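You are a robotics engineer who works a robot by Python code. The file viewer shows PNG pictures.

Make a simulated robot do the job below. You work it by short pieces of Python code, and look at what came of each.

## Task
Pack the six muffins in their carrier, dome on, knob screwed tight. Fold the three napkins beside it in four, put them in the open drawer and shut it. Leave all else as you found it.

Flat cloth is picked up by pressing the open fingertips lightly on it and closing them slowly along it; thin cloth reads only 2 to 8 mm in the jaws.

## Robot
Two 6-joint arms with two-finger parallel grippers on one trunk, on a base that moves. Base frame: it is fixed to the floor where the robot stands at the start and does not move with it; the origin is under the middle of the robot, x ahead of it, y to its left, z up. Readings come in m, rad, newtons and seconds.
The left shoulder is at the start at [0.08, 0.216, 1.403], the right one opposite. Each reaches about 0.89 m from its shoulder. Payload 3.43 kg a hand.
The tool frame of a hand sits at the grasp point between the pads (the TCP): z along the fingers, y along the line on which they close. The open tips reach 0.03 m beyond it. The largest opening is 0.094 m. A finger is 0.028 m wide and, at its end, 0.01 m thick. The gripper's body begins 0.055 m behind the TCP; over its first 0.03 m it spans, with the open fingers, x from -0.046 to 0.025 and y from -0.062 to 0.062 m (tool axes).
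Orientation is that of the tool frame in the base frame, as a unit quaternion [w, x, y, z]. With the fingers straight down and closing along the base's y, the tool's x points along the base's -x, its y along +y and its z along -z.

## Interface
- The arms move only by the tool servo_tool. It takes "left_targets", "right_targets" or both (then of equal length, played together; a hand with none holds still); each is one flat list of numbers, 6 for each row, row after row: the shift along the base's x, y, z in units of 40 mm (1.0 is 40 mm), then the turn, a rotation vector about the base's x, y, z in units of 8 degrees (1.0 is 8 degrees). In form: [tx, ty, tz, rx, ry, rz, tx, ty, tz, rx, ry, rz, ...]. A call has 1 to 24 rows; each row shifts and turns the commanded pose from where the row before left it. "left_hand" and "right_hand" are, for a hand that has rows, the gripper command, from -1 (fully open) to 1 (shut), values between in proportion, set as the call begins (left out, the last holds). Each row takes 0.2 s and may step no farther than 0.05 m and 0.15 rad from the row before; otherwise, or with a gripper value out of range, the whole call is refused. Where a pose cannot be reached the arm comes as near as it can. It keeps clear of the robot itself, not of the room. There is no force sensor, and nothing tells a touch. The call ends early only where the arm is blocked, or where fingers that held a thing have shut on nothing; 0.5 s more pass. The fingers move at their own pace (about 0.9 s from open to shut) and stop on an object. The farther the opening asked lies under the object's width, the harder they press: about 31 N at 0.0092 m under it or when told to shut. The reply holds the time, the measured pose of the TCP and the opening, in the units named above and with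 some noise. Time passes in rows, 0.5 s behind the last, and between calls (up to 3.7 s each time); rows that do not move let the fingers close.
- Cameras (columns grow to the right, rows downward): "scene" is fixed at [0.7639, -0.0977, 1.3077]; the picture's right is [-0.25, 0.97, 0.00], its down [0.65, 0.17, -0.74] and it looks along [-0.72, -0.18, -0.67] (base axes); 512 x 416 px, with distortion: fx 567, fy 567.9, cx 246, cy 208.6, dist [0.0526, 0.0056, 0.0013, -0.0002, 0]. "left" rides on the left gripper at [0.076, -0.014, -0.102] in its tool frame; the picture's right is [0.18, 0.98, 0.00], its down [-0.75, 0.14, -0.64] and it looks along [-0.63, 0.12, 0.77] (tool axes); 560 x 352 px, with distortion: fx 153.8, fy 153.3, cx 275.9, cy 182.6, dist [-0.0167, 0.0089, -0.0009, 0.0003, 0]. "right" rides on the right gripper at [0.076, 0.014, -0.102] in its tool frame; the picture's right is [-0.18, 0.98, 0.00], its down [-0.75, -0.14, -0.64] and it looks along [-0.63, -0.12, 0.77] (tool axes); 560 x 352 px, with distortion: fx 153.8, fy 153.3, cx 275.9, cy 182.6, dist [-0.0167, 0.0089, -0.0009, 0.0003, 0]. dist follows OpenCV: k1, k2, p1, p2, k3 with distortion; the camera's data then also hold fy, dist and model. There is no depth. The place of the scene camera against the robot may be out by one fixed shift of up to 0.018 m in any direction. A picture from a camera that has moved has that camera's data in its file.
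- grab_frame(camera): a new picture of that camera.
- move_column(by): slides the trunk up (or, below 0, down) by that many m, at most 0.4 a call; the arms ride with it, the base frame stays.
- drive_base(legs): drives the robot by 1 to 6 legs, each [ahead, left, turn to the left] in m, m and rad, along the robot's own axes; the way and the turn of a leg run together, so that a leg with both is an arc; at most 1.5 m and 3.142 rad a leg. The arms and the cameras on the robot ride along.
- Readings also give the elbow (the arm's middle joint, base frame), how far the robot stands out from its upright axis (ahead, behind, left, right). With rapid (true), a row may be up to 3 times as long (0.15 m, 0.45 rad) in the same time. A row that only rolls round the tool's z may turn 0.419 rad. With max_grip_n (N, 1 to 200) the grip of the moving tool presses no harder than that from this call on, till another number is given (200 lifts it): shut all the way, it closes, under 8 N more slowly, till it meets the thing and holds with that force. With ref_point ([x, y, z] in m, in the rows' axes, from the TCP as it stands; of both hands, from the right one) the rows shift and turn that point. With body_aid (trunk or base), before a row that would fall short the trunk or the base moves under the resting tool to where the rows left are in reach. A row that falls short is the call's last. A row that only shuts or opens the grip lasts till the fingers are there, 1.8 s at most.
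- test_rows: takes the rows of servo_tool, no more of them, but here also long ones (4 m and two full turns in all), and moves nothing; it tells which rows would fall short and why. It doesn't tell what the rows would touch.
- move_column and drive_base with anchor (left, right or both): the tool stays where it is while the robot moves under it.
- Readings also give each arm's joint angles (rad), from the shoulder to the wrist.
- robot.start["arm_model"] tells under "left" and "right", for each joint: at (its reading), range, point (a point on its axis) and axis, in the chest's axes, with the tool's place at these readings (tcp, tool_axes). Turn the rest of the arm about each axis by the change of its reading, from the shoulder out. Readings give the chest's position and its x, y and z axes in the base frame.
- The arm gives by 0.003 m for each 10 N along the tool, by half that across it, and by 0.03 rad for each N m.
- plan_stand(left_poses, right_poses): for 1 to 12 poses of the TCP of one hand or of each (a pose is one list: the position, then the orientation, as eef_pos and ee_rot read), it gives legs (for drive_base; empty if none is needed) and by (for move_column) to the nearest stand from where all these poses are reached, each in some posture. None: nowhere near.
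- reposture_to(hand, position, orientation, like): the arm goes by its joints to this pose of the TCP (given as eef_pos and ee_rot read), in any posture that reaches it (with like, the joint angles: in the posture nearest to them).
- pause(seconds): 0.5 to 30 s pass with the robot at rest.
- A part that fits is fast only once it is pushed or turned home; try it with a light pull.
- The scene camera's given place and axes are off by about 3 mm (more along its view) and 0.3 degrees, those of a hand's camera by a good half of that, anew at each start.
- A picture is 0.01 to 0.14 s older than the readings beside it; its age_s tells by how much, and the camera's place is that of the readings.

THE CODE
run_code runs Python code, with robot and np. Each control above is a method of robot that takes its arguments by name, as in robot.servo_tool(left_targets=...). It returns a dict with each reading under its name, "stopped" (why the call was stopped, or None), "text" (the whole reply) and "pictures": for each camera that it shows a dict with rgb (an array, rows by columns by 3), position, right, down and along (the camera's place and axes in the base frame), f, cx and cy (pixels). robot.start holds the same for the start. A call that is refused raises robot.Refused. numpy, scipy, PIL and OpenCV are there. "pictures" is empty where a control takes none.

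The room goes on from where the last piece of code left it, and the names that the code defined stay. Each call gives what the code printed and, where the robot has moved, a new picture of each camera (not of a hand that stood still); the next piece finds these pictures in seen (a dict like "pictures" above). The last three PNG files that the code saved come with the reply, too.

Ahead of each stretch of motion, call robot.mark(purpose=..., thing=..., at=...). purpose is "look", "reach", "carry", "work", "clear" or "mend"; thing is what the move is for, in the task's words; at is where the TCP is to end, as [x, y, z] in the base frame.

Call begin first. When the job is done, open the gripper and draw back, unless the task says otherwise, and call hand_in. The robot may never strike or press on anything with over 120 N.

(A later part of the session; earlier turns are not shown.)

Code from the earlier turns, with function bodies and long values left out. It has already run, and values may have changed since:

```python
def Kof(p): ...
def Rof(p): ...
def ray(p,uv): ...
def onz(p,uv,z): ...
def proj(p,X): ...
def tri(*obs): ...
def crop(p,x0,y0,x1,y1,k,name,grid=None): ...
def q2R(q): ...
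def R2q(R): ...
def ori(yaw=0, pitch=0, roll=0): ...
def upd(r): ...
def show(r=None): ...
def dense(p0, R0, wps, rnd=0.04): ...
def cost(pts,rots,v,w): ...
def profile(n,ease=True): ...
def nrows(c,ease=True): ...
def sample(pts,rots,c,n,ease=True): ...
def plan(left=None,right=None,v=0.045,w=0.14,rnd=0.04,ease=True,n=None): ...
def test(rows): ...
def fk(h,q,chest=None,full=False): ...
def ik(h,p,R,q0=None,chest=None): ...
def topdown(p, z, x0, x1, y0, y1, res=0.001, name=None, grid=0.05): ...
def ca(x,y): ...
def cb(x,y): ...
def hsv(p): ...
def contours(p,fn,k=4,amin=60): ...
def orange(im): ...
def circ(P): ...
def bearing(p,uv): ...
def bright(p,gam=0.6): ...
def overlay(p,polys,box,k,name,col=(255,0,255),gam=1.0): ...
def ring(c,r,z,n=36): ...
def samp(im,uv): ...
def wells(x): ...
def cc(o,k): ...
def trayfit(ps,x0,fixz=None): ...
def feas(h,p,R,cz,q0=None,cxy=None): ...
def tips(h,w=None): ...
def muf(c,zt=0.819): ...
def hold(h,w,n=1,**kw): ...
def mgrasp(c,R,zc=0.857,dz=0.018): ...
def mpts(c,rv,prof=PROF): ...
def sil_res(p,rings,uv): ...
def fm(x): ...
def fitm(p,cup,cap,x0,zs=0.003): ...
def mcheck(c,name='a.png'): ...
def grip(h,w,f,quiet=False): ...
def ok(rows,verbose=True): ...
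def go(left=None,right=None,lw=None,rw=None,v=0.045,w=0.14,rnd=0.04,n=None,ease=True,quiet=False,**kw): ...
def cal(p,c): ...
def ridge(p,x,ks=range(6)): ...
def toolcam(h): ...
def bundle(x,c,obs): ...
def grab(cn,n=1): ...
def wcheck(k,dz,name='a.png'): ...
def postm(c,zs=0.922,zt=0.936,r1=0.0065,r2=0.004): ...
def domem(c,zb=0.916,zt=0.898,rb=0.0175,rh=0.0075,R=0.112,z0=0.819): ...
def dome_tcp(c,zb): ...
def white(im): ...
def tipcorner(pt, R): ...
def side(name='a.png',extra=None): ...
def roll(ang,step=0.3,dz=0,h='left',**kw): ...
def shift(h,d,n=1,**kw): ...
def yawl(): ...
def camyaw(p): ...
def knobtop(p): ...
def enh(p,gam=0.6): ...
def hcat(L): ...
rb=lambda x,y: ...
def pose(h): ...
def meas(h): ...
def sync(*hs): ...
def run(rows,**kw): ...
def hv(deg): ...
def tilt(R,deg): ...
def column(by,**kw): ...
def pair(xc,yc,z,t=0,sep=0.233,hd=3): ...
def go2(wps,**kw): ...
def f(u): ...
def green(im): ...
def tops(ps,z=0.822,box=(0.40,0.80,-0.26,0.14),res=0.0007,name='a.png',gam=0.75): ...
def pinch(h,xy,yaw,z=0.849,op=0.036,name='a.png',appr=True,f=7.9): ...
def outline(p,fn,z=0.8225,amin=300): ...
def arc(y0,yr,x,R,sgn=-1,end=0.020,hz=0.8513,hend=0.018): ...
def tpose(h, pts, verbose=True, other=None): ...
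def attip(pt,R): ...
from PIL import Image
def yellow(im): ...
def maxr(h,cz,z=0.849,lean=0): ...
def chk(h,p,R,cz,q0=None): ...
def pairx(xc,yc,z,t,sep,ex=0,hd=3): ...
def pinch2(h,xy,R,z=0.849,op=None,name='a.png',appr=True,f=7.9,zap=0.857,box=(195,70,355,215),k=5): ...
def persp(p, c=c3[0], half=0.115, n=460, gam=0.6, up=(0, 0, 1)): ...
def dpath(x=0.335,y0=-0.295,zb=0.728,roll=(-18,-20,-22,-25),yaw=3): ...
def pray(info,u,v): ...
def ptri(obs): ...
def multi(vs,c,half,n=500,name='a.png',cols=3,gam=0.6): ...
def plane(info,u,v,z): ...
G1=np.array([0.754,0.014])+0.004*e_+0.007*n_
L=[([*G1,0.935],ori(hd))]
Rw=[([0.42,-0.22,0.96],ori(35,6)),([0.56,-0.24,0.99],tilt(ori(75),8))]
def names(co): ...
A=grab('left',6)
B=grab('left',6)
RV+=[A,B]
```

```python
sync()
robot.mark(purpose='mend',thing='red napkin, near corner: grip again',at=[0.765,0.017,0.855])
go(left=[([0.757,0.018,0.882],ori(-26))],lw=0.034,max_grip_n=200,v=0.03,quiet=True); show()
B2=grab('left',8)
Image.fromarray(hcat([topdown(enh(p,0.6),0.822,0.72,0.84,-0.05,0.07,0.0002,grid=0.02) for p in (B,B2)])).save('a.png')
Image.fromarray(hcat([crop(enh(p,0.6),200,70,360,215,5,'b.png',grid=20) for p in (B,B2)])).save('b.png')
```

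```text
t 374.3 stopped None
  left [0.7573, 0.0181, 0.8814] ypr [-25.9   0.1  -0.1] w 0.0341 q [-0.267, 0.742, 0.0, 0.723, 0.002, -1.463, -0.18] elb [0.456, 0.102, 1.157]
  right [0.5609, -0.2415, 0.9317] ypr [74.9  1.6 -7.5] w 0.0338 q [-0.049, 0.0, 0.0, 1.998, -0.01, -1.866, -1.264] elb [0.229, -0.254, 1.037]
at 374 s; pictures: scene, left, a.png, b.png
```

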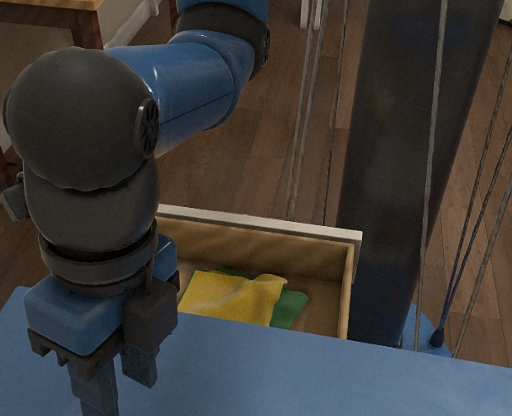

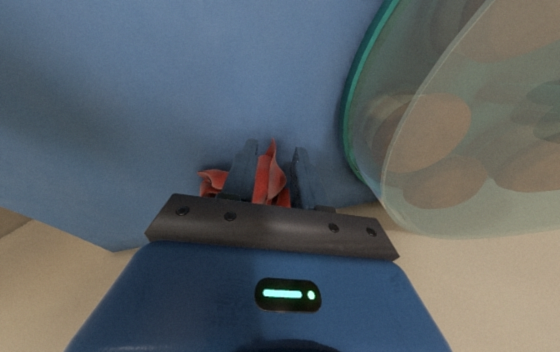

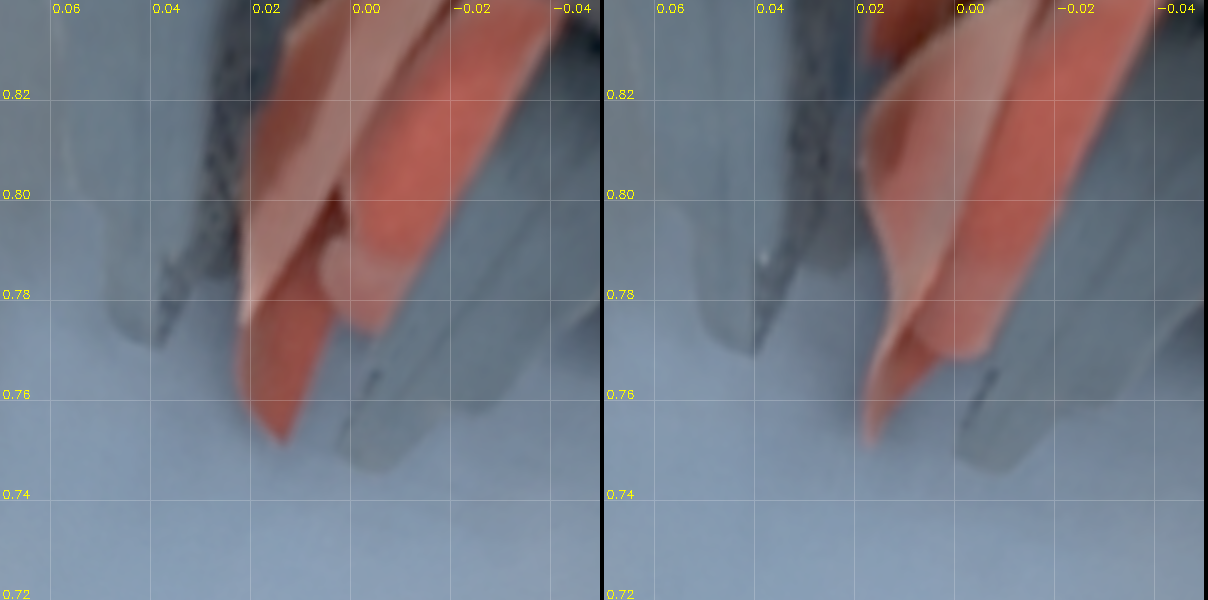

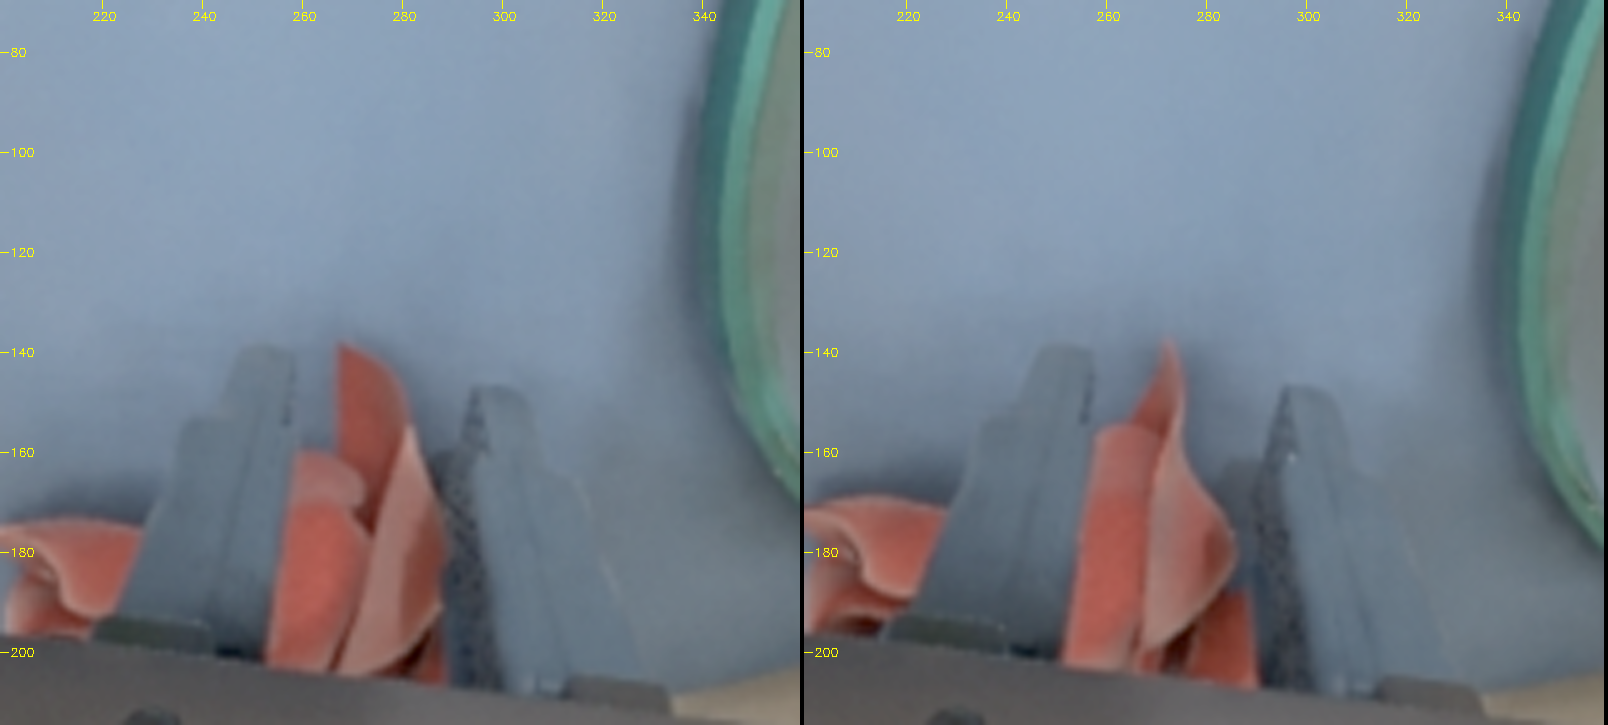

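```python
G1=[0.7565,0.0145]
go(left=[([*G1,0.8522],ori(-24))],lw=0.024,v=0.015,quiet=True)
Q0=grab('left',2)
r=hold('left',0,1,max_grip_n=7.9,quiet=True); print(r['left_eef_pos'],r['left_width'])
Q1=grab('left',2)
Image.fromarray(hcat([crop(enh(p,0.6),220,110,330,215,7,'b.png',grid=20) for p in (Q0,Q1)])).save('b.png')
```

```text
[0.756, 0.0147, 0.8525] 0.0019
at 377 s; pictures: scene, left, b.png
```

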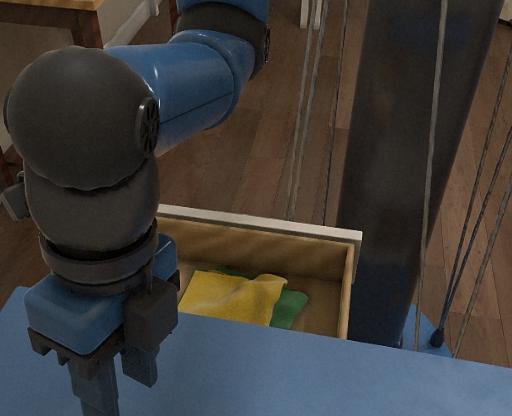

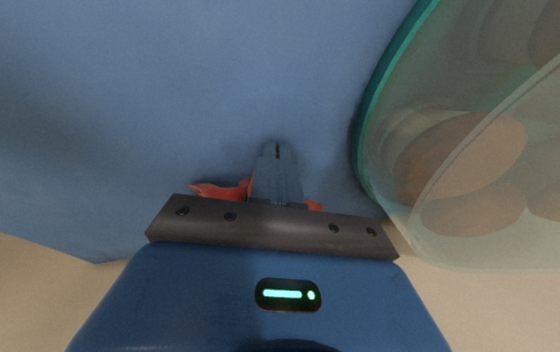

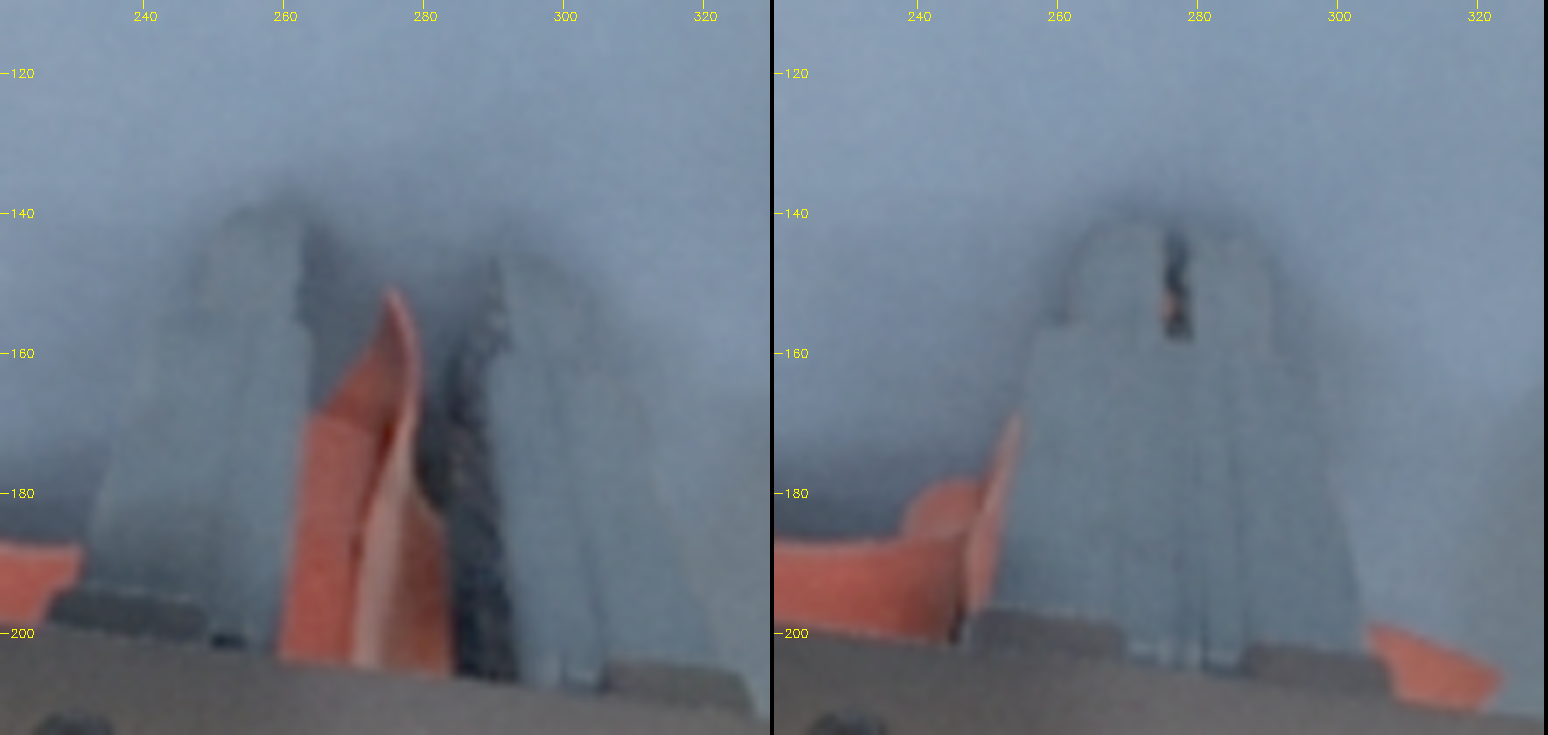

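```python
robot.mark(purpose='work',thing='red napkin: draw it out by its corner',at=[0.53,0.07,0.95])
L=[([0.745,0.014,0.875],ori(-24)),([0.66,0.005,0.925],ori(-20,2)),([0.53,0.07,0.955],ori(-32,8))]
Rw=[([0.62,-0.20,0.955],tilt(ori(85),9))]
r=go(left=L,right=Rw,v=0.03,rnd=0.03,quiet=True); show()
PL=grab('left',4);PR=grab('right',6)
Image.fromarray(hcat([topdown(enh(p,0.6),0.824,0.50,0.86,-0.20,0.14,0.0005,grid=0.05) for p in (PL,PR)])).save('a.png')
```

```text
t 379.9 stopped None
  left [0.53, 0.0704, 0.9551] ypr [-31.8   7.8  -0.2] w 0.0019 q [-0.274, -0.021, 0.0, 2.1, 0.044, -1.948, -0.258] elb [0.222, 0.167, 1.036]
  right [0.6208, -0.2002, 0.9544] ypr [84.8  0.9 -9. ] w 0.0338 q [-0.143, 0.173, 0.0, 1.859, -0.023, -1.874, -1.349] elb [0.29, -0.242, 1.049]
at 380 s; pictures: scene, right, left, a.png
```

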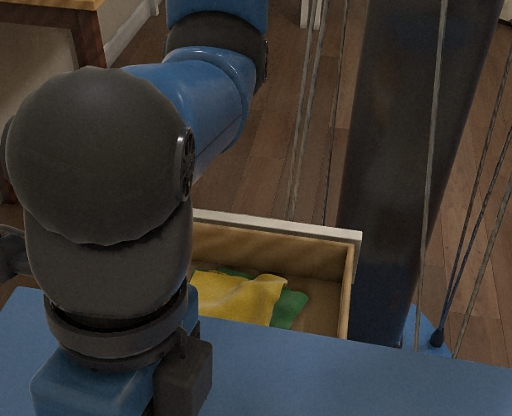

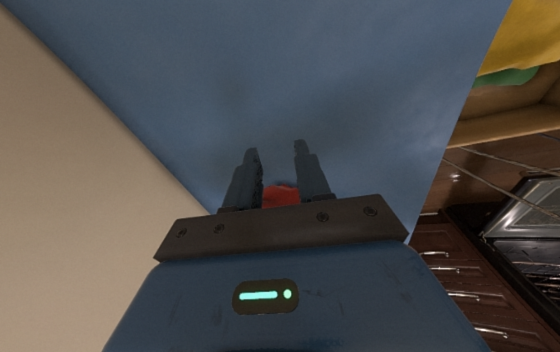

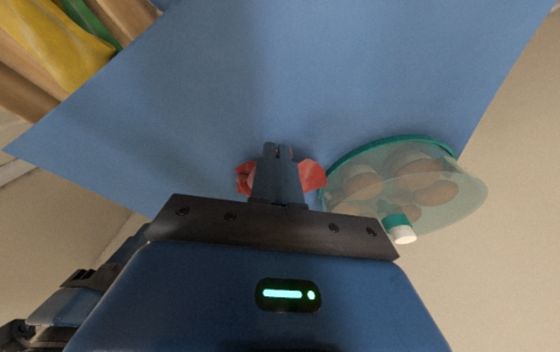

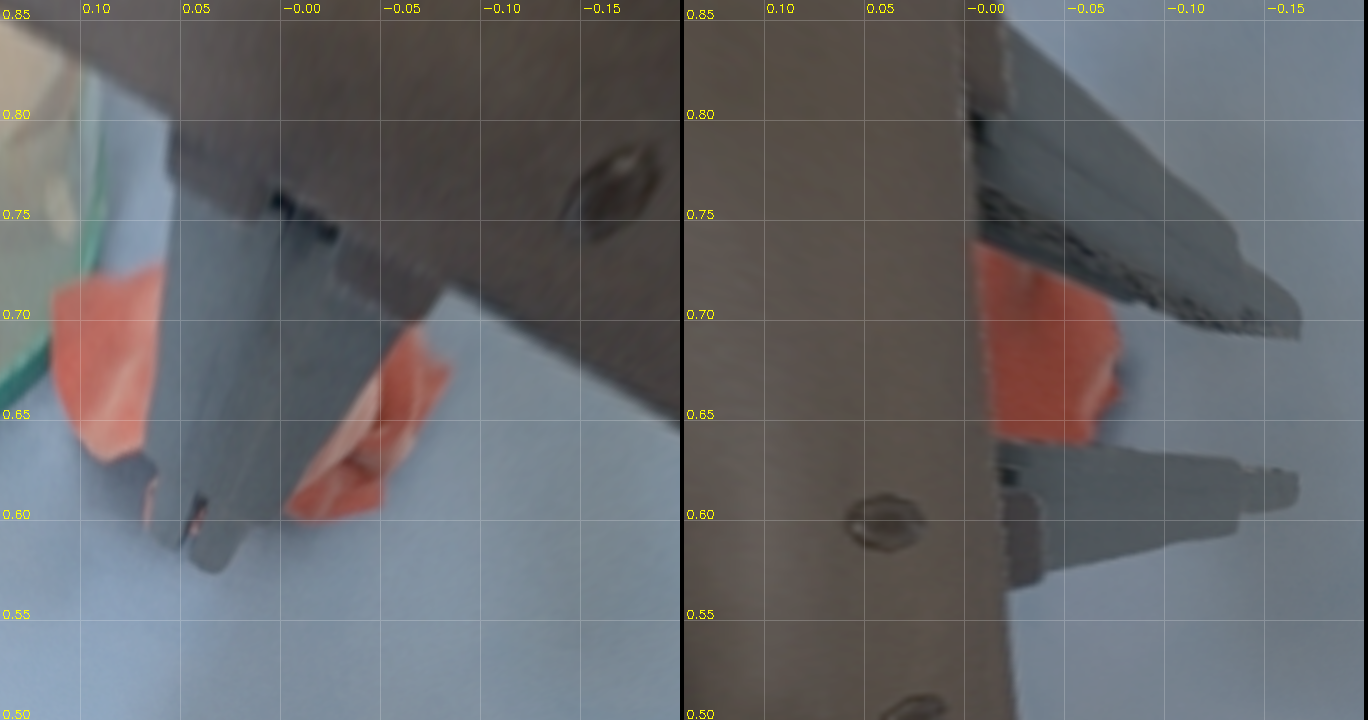

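```python
robot.mark(purpose='look',thing='red napkin, second corner',at=[0.66,-0.14,0.955])
go(right=[([0.665,-0.135,0.96],ori(20,10))],v=0.045,quiet=True); show()
PR=grab('right',10)
Image.fromarray(persp(PR,np.array([0.64,0.01,0.85]),half=0.14,n=1000,gam=0.55)[0]).save('a.png')
print(PR['position'])
```

```text
t 382.7 stopped None
  left [0.5302, 0.0702, 0.955] ypr [-31.8   7.8  -0.2] w 0.0019 q [-0.276, -0.019, 0.0, 2.098, 0.044, -1.948, -0.257] elb [0.223, 0.167, 1.036]
  right [0.665, -0.1353, 0.96] ypr [19.9 10.2 -0.2] w 0.0338 q [-0.248, 0.314, 0.0, 1.677, 0.016, -1.815, -0.099] elb [0.335, -0.22, 1.066]
[ 0.5719 -0.1529  1.0477]
at 383 s; pictures: scene, right, a.png
```

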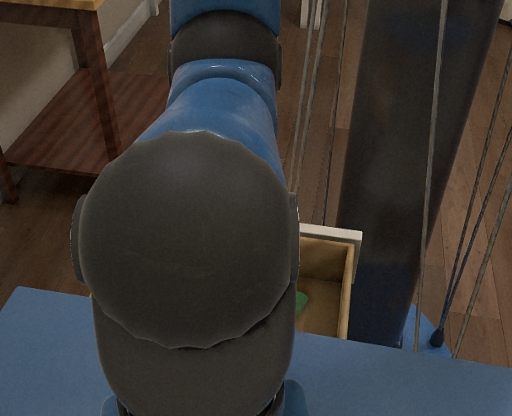

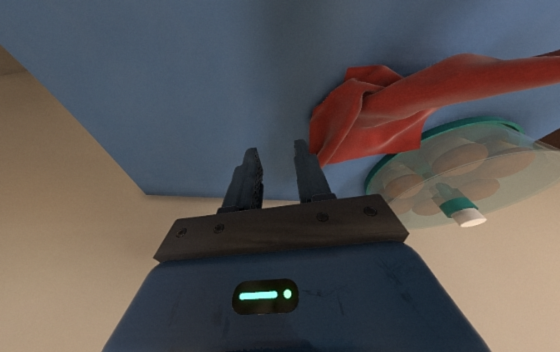

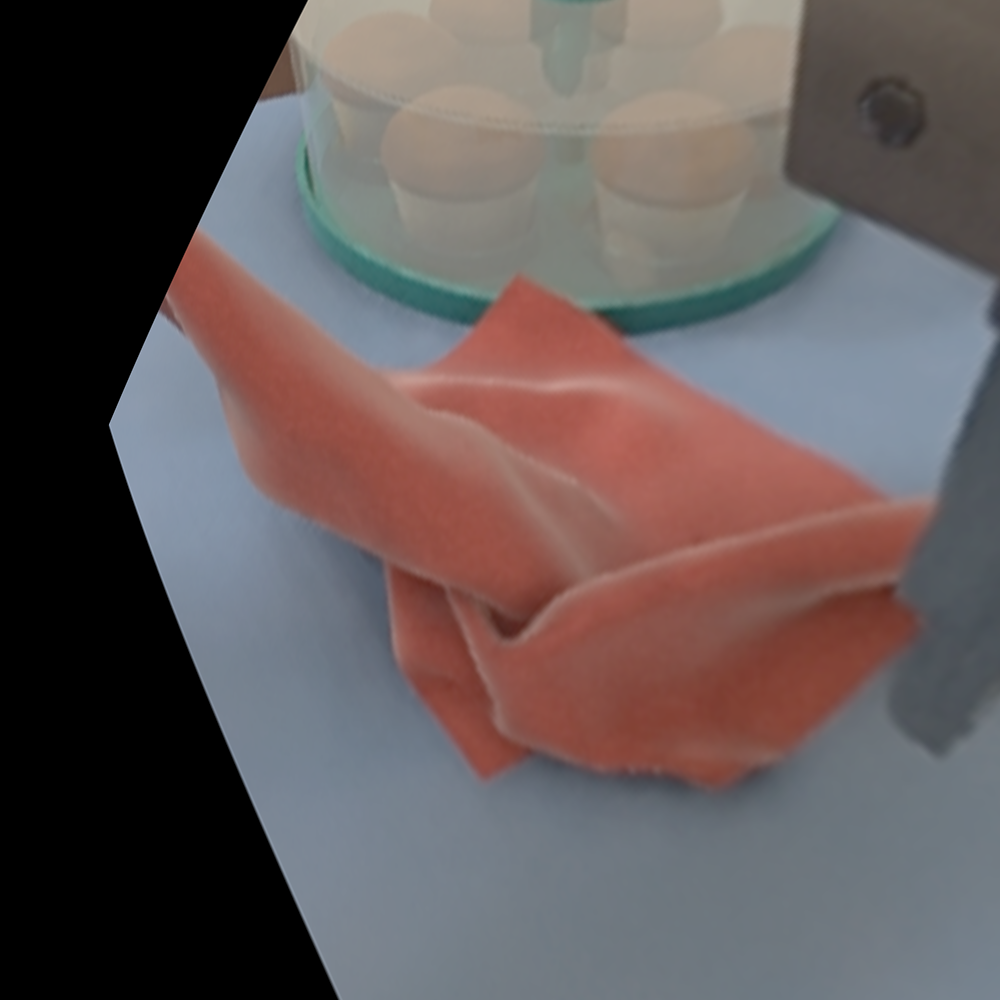

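```python
im,inf=persp(PR,np.array([0.64,0.01,0.85]),half=0.14,n=1000,gam=0.55)
for nm,uv,z in (('R4',(485,779),0.823),('shared',(400,662),0.826),('shared2',(386,570),0.826),('second',(527,752),0.823),('fold foot',(497,725),0.825),('fold2',(450,592),0.835),('next',(715,790),0.823),('R2',(520,275),0.85)):
    print(nm,plane(inf,*uv,z))
Image.fromarray(topdown(enh(PR,0.55),0.823,0.55,0.75,-0.11,0.06,0.0002,grid=0.02)).save('a.png')
PRa=PR
```

```text
R4 [ 0.6095 -0.0535  0.823 ]
shared [ 0.6003 -0.0145  0.826 ]
shared2 [0.6067 0.017  0.826 ]
second [ 0.6222 -0.0508  0.823 ]
fold foot [ 0.6176 -0.0418  0.825 ]
fold2 [ 0.6192 -0.0041  0.835 ]
next [ 0.6614 -0.0784  0.823 ]
R2 [0.688 0.106 0.85 ]
at 383 s; pictures: a.png
```

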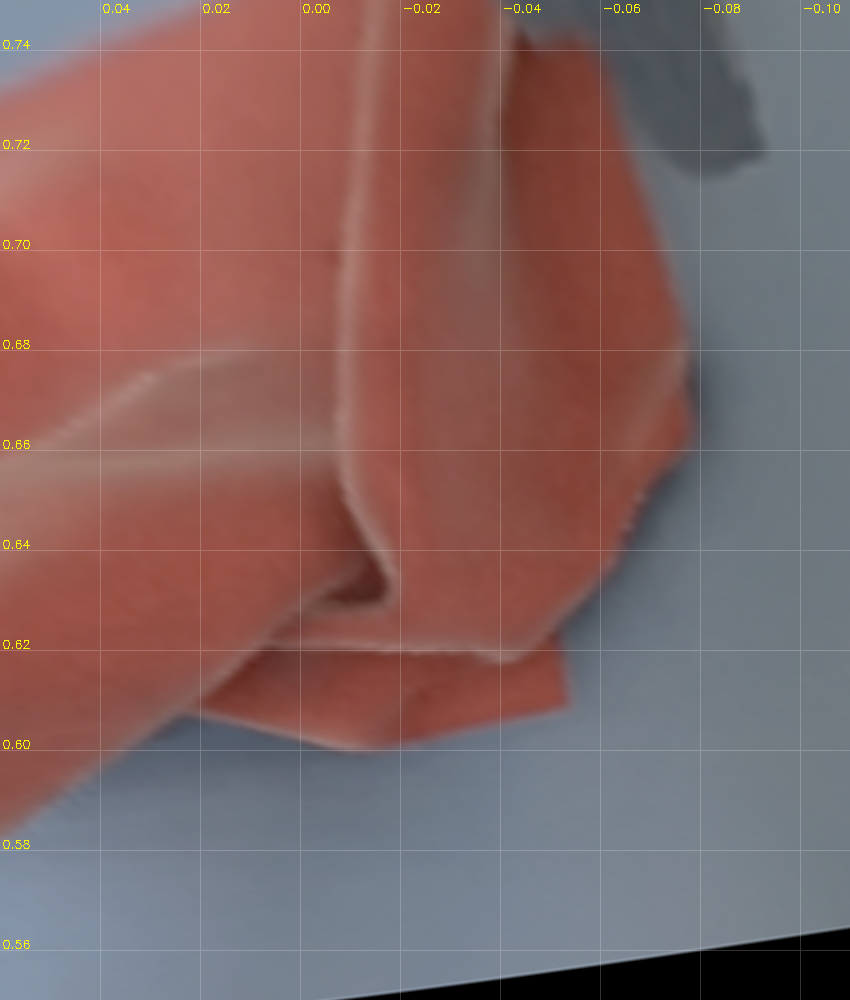

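```python
robot.mark(purpose='work',thing='red napkin: draw it into reach',at=[0.44,0.02,0.875])
L=[([0.47,0.04,0.93],ori(-15,4)),([0.435,0.02,0.885],ori(-5,0))]
Rw=[([0.73,-0.11,0.945],ori(55,4))]
go(left=L,right=Rw,v=0.03,quiet=True); show()
PR=grab('right',10);PL=grab('left',4)
Image.fromarray(persp(PR,np.array([0.62,0.0,0.84]),half=0.16,n=1000,gam=0.55)[0]).save('a.png')
print(PR['position'])
```

```text
t 384.5 stopped None
  left [0.4349, 0.0201, 0.8848] ypr [-5. -0.  0.] w 0.0019 q [-0.569, -0.182, 0.0, 2.037, 0.0, -1.855, 0.485] elb [0.17, 0.191, 1.036]
  right [0.73, -0.11, 0.9453] ypr [55.   4.1  0.2] w 0.0338 q [-0.251, 0.578, 0.0, 1.216, 0.051, -1.742, -0.703] elb [0.414, -0.2, 1.116]
[ 0.6702 -0.1706  1.0425]
at 385 s; pictures: scene, right, left, a.png
```

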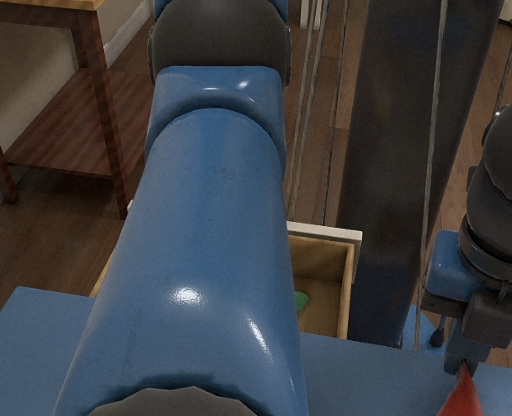

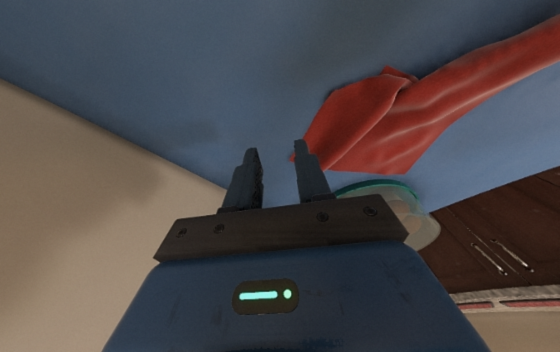

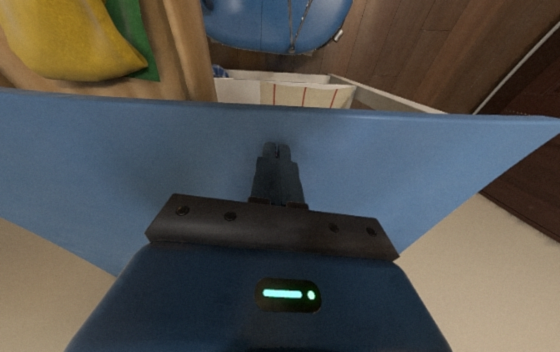

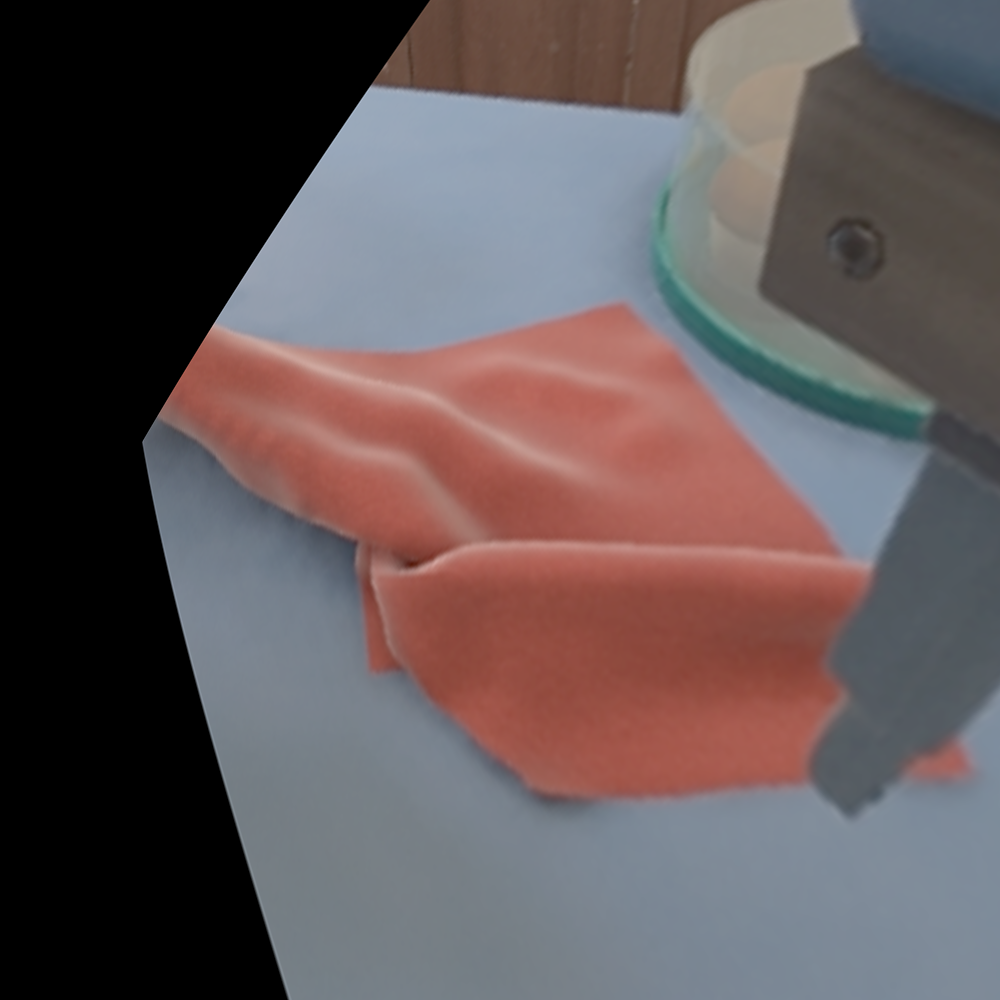

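```python
Image.fromarray(topdown(enh(PR,0.55),0.823,0.52,0.80,-0.13,0.15,0.0003,grid=0.02)).save('a.png')
im,inf=persp(PR,np.array([0.62,0.0,0.84]),half=0.16,n=1000,gam=0.55)
for nm,uv,z in (('R3',(977,776),0.822),('R3 side',(910,778),0.822),('R3 side2',(700,795),0.822),('R3 shared',(958,737),0.824),('R2',(627,303),0.822),('R2 shared',(680,358),0.822),('R2 shared2',(840,550),0.822),('R2 side',(520,330),0.822)):
    print(nm,plane(inf,*uv,z))
PRb=PR
```

```text
R3 [ 0.7676 -0.0439  0.822 ]
R3 side [ 0.7502 -0.0496  0.822 ]
R3 side2 [ 0.6964 -0.0703  0.822 ]
R3 shared [ 0.7626 -0.0347  0.824 ]
R2 [0.6368 0.1411 0.822 ]
R2 shared [0.6647 0.11   0.822 ]
R2 shared2 [0.7301 0.0256 0.822 ]
R2 side [0.5969 0.1093 0.822 ]
at 385 s; pictures: a.png
```

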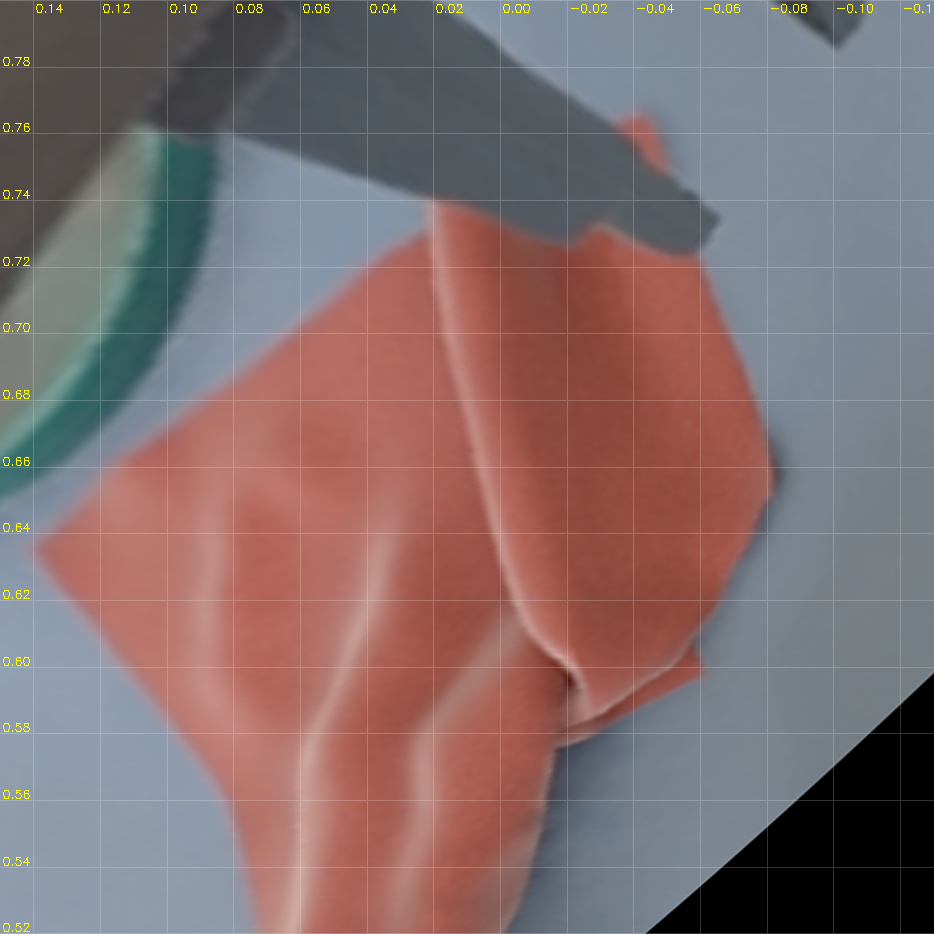

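```python
L=[([0.378,-0.018,0.872],ori(8,0))]
Rw=[([0.705,-0.055,0.905],ori(112,0))]
go(left=L,right=Rw,v=0.03,quiet=True); show()
PR=grab('right',10)
Image.fromarray(topdown(enh(PR,0.55),0.823,0.50,0.78,-0.13,0.15,0.0003,grid=0.02)).save('a.png')
```

```text
t 386.8 stopped None
  left [0.3785, -0.0182, 0.872] ypr [ 8.3 -0.   0. ] w 0.0019 q [-0.806, -0.241, 0.0, 2.049, 0.0, -1.808, 0.955] elb [0.159, 0.212, 1.039]
  right [0.705, -0.0553, 0.9051] ypr [111.9   0.2  -0. ] w 0.0338 q [-0.377, 0.585, 0.0, 1.08, 0.003, -1.665, -1.581] elb [0.407, -0.172, 1.118]
at 387 s; pictures: scene, right, left, a.png
```

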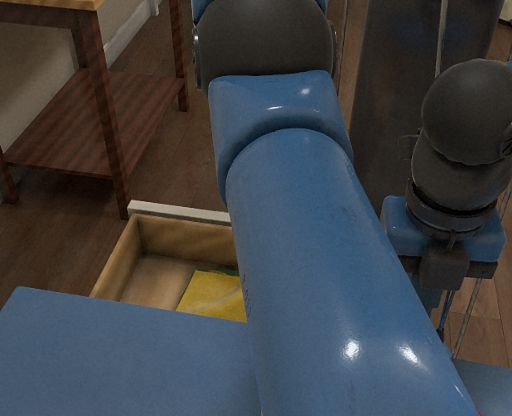

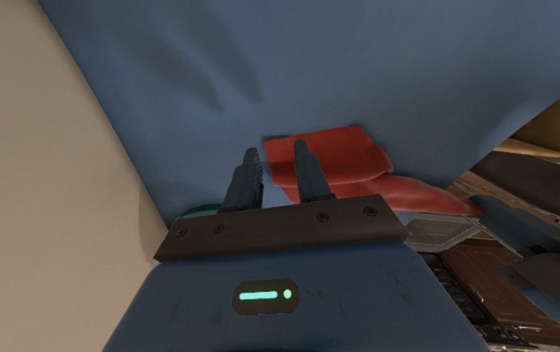

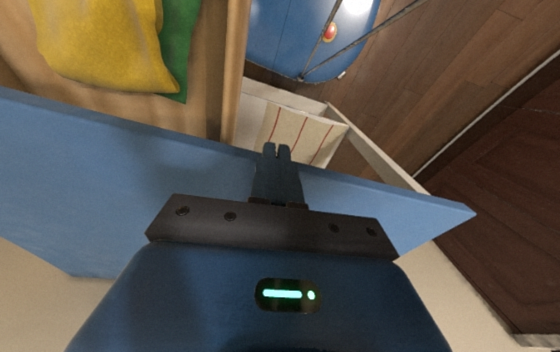

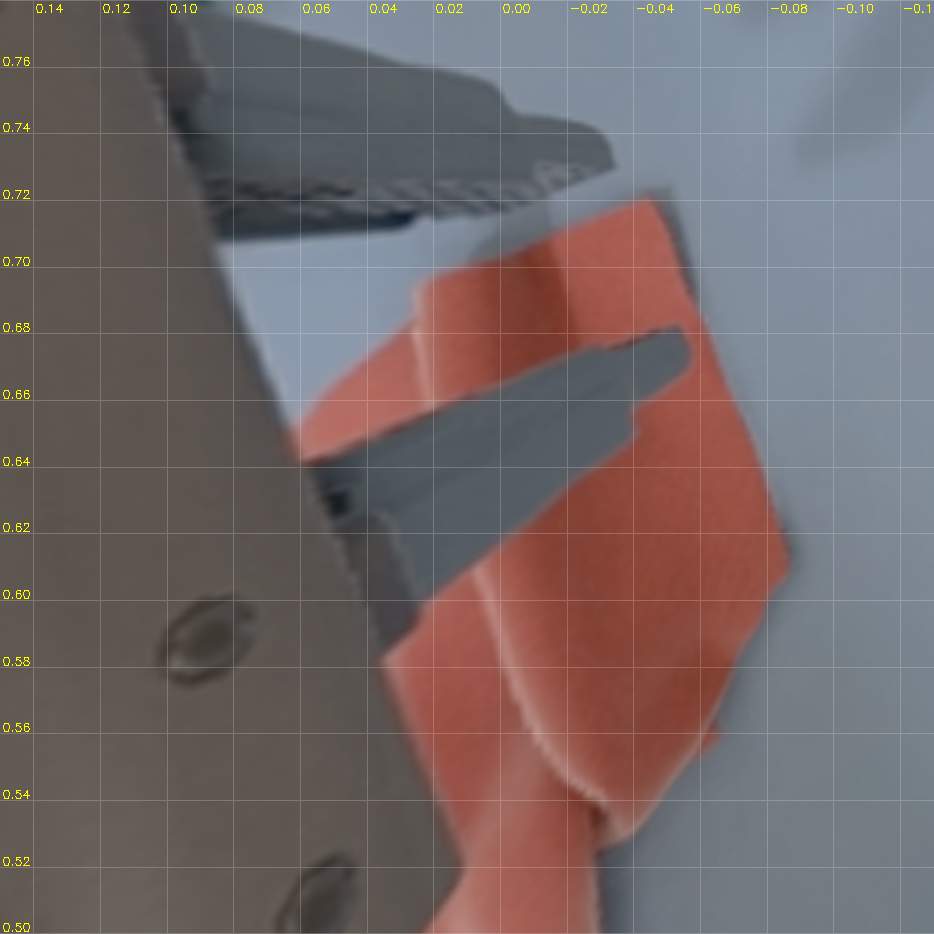

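```python
robot.mark(purpose='reach',thing='red napkin, two far corners',at=[0.704,-0.039,0.849])
RR=ori(112,0,0.5); v_=RR.apply([0,1,0]); print(v_)   # outer finger is at +x: must be the lower one
rl=plan(left=[([0.378,-0.016,0.91],ori(6)),([0.48,0.06,0.93],ori(-25)),([0.585,0.10,0.90],ori(-55))],v=0.045,rnd=0.025)['left']
rl=np.vstack([np.zeros((2,6)),rl])
rr=plan(right=[([0.704,-0.039,0.857],RR)],v=0.02)['right']; rr=np.vstack([np.zeros((len(rl)-len(rr),6)),rr])
rows={'left':rl,'right':rr}; print(len(rl),ok(rows))
if ok(rows): run(rows,lw=0.034,rw=0.034,max_grip_n=200,quiet=True); show()
PL=grab('left',8);PR=grab('right',4)
Image.fromarray(hcat([topdown(enh(PL,0.6),0.822,0.52,0.68,0.02,0.17,0.00025,grid=0.02),topdown(enh(PR,0.6),0.822,0.62,0.78,-0.10,0.05,0.00025,grid=0.02)])).save('a.png')
```

```text
[-0.9271 -0.3746  0.0087]
12 True
t 390.1 stopped None
  left [0.5854, 0.1008, 0.8998] ypr [-55.2   0.2  -0.2] w 0.0338 q [-0.182, 0.131, 0.0, 1.745, 0.005, -1.874, -0.777] elb [0.277, 0.16, 1.045]
  right [0.7033, -0.0388, 0.8566] ypr [111.8  -0.2   0.5] w 0.0338 q [-0.408, 0.634, 0.0, 0.84, -0.003, -1.484, -1.546] elb [0.417, -0.16, 1.129]
at 390 s; pictures: scene, right, left, a.png
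```

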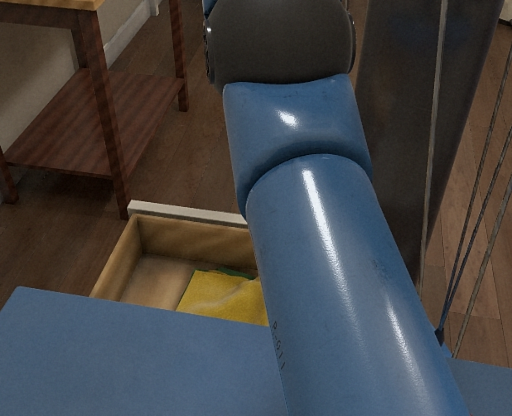

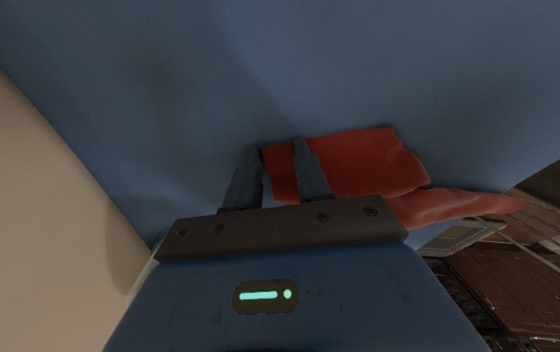

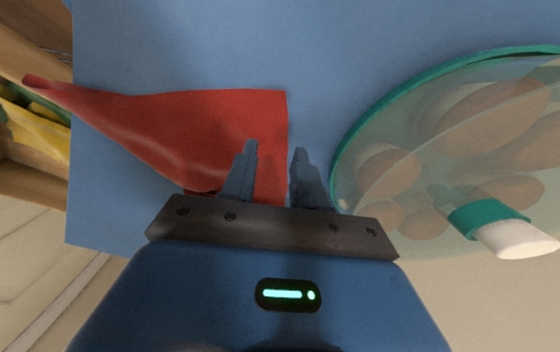

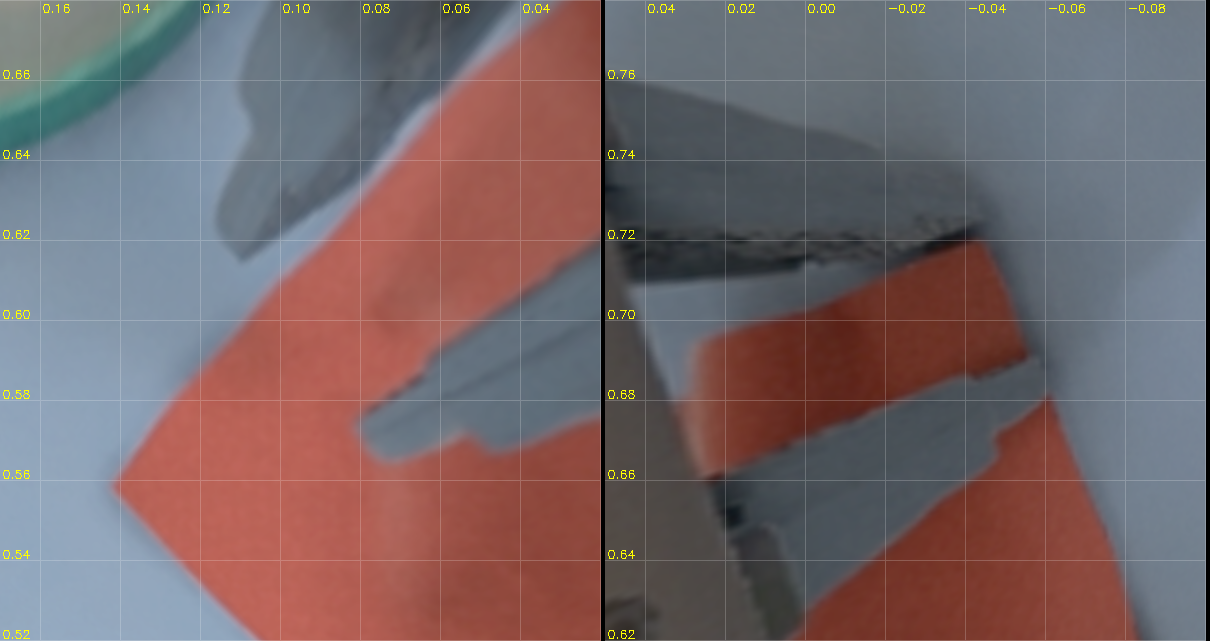

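```python
RL=ori(-42,0,-0.3); GLp=[0.5587,0.1243]; GRp=[0.7052,-0.0385]
go(left=[([*GLp,0.857],RL)],v=0.025,quiet=True)
r=go(left=[([*GLp,0.849],RL)],right=[([*GRp,0.8485],RR)],v=0.005,quiet=True); print(r['left_eef_pos'],r['right_eef_pos'])
A0=grab('right',2);B0=grab('left',2)
r=run({'left':np.zeros((1,6)),'right':np.zeros((1,6))},lw=0.0,rw=0.0,max_grip_n=7.9,quiet=True); print(r['left_width'],r['right_width'])
A1=grab('right',2);B1=grab('left',2)
Image.fromarray(np.vstack([hcat([crop(enh(p,0.6),210,110,340,205,5,'b.png') for p in ps]) for ps in ((B0,B1),(A0,A1))])).save('a.png')
```

```text
left off command by [0.0007 0.     0.002 ]
right off command by [0.     0.     0.0016]
[0.5594, 0.1243, 0.851] [0.7052, -0.0385, 0.8501]
left off command by [ 0.0002 -0.0002  0.002 ]
right off command by [-0.0001  0.      0.0018]
0.0022 0.0093
at 395 s; pictures: scene, right, left, b.png, a.png
```

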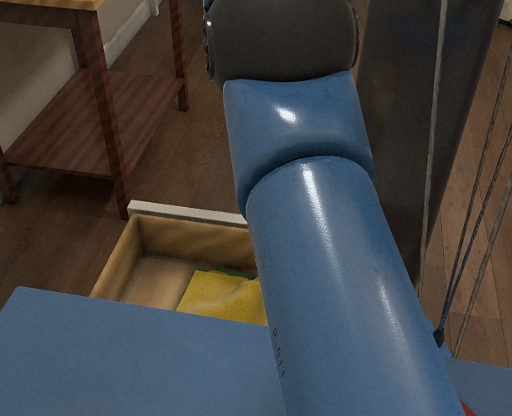

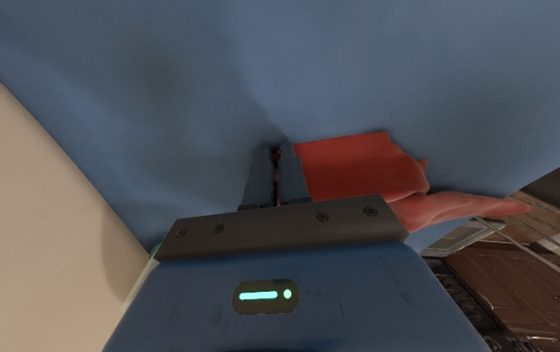

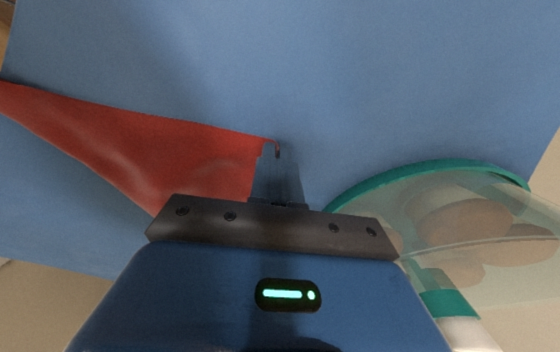

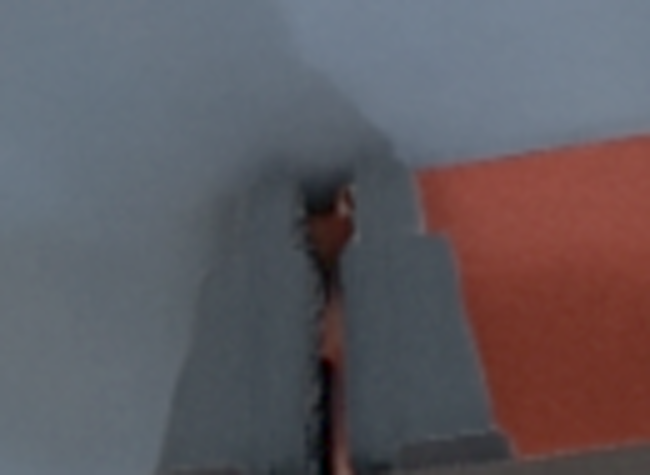

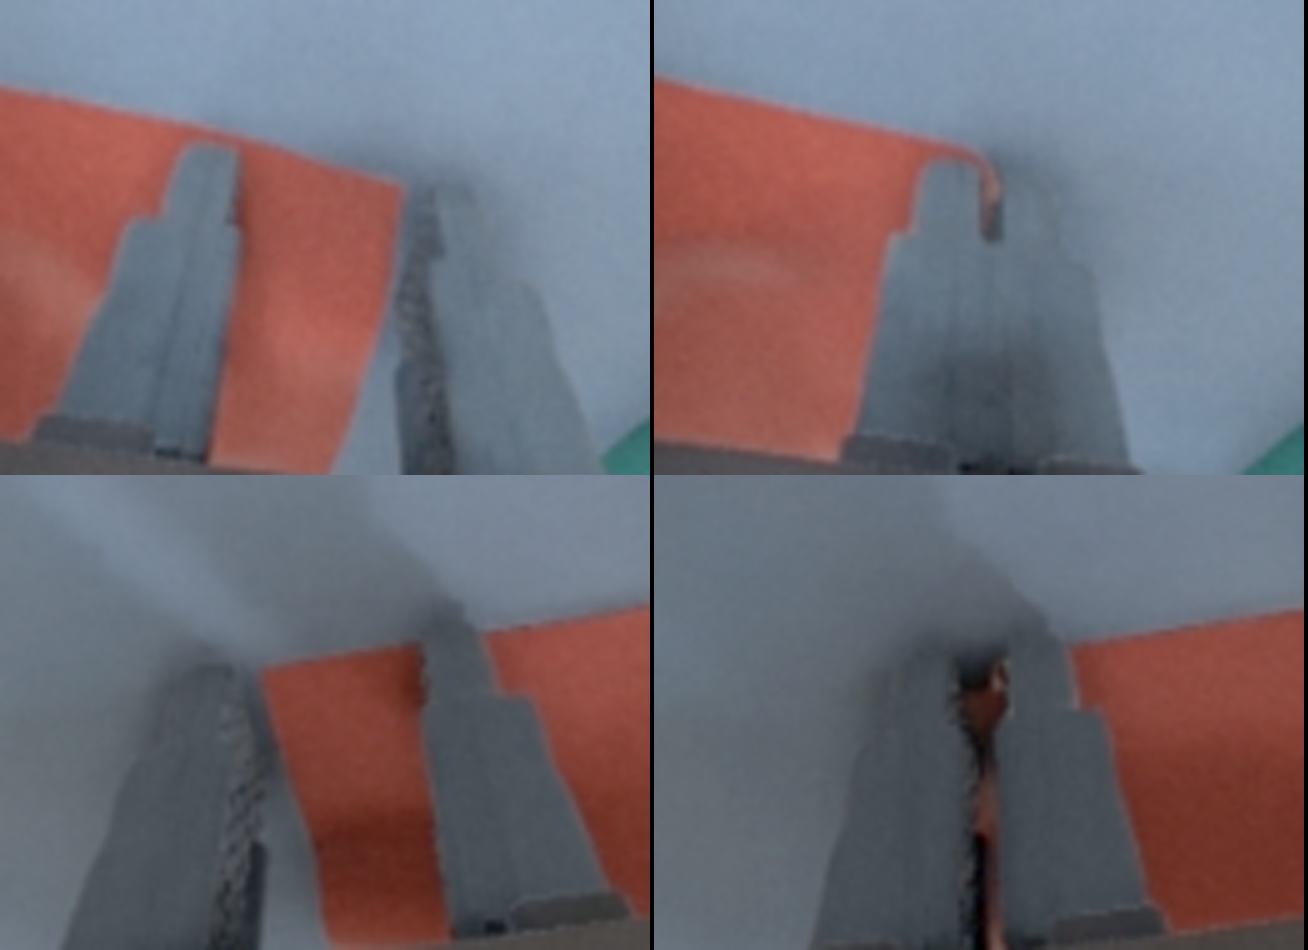

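```python
robot.mark(purpose='work',thing='red napkin: spread and lift by two corners',at=[0.51,-0.184,1.12])
a,b=pair(0.505,-0.065,1.018,26,0.238)
L=[([0.56,0.12,0.89],ori(-46)),([0.55,0.085,0.97],tilt(ori(-66),14)),a]
Rw=[([0.70,-0.05,0.89],ori(116)),([0.625,-0.13,0.97],tilt(ori(108),14)),b]
go(left=L,right=Rw,lw=0,rw=0,max_grip_n=6,v=0.03,quiet=True); show()
column(0.10); show()
S=grab('scene',1); PL=grab('left',1);PR=grab('right',1)
Image.fromarray(hcat([crop(enh(S,0.6),100,100,512,416,2,'b.png'),crop(enh(PL,0.7),195,70,305,215,4,'b.png',grid=20),crop(enh(PR,0.7),255,70,365,215,4,'b.png',grid=20)])).save('a.png')
```

```text
t 397.5 stopped None
  left [0.4986, 0.0542, 1.0182] ypr [-87.3   1.4  25.8] w 0.0025 q [-0.504, -0.173, 0.0, 2.41, -0.218, -1.829, -1.108] elb [0.171, 0.188, 1.036]
  right [0.5111, -0.1837, 1.0179] ypr [ 92.4  -1.2 -26. ] w 0.0096 q [-0.311, -0.194, 0.0, 2.424, -0.136, -1.792, -1.372] elb [0.16, -0.266, 1.037]
t 399.3 stopped None
  left [0.4985, 0.054, 1.1174] ypr [-87.3   1.5  25.7] w 0.0025 q [-0.506, -0.175, 0.0, 2.407, -0.216, -1.827, -1.105] elb [0.171, 0.188, 1.136]
  right [0.5115, -0.1837, 1.1177] ypr [ 92.5  -1.3 -25.9] w 0.0096 q [-0.309, -0.192, 0.0, 2.423, -0.136, -1.794, -1.374] elb [0.161, -0.266, 1.137]
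at 400 s; pictures: scene, right, left, b.png, a.png
```

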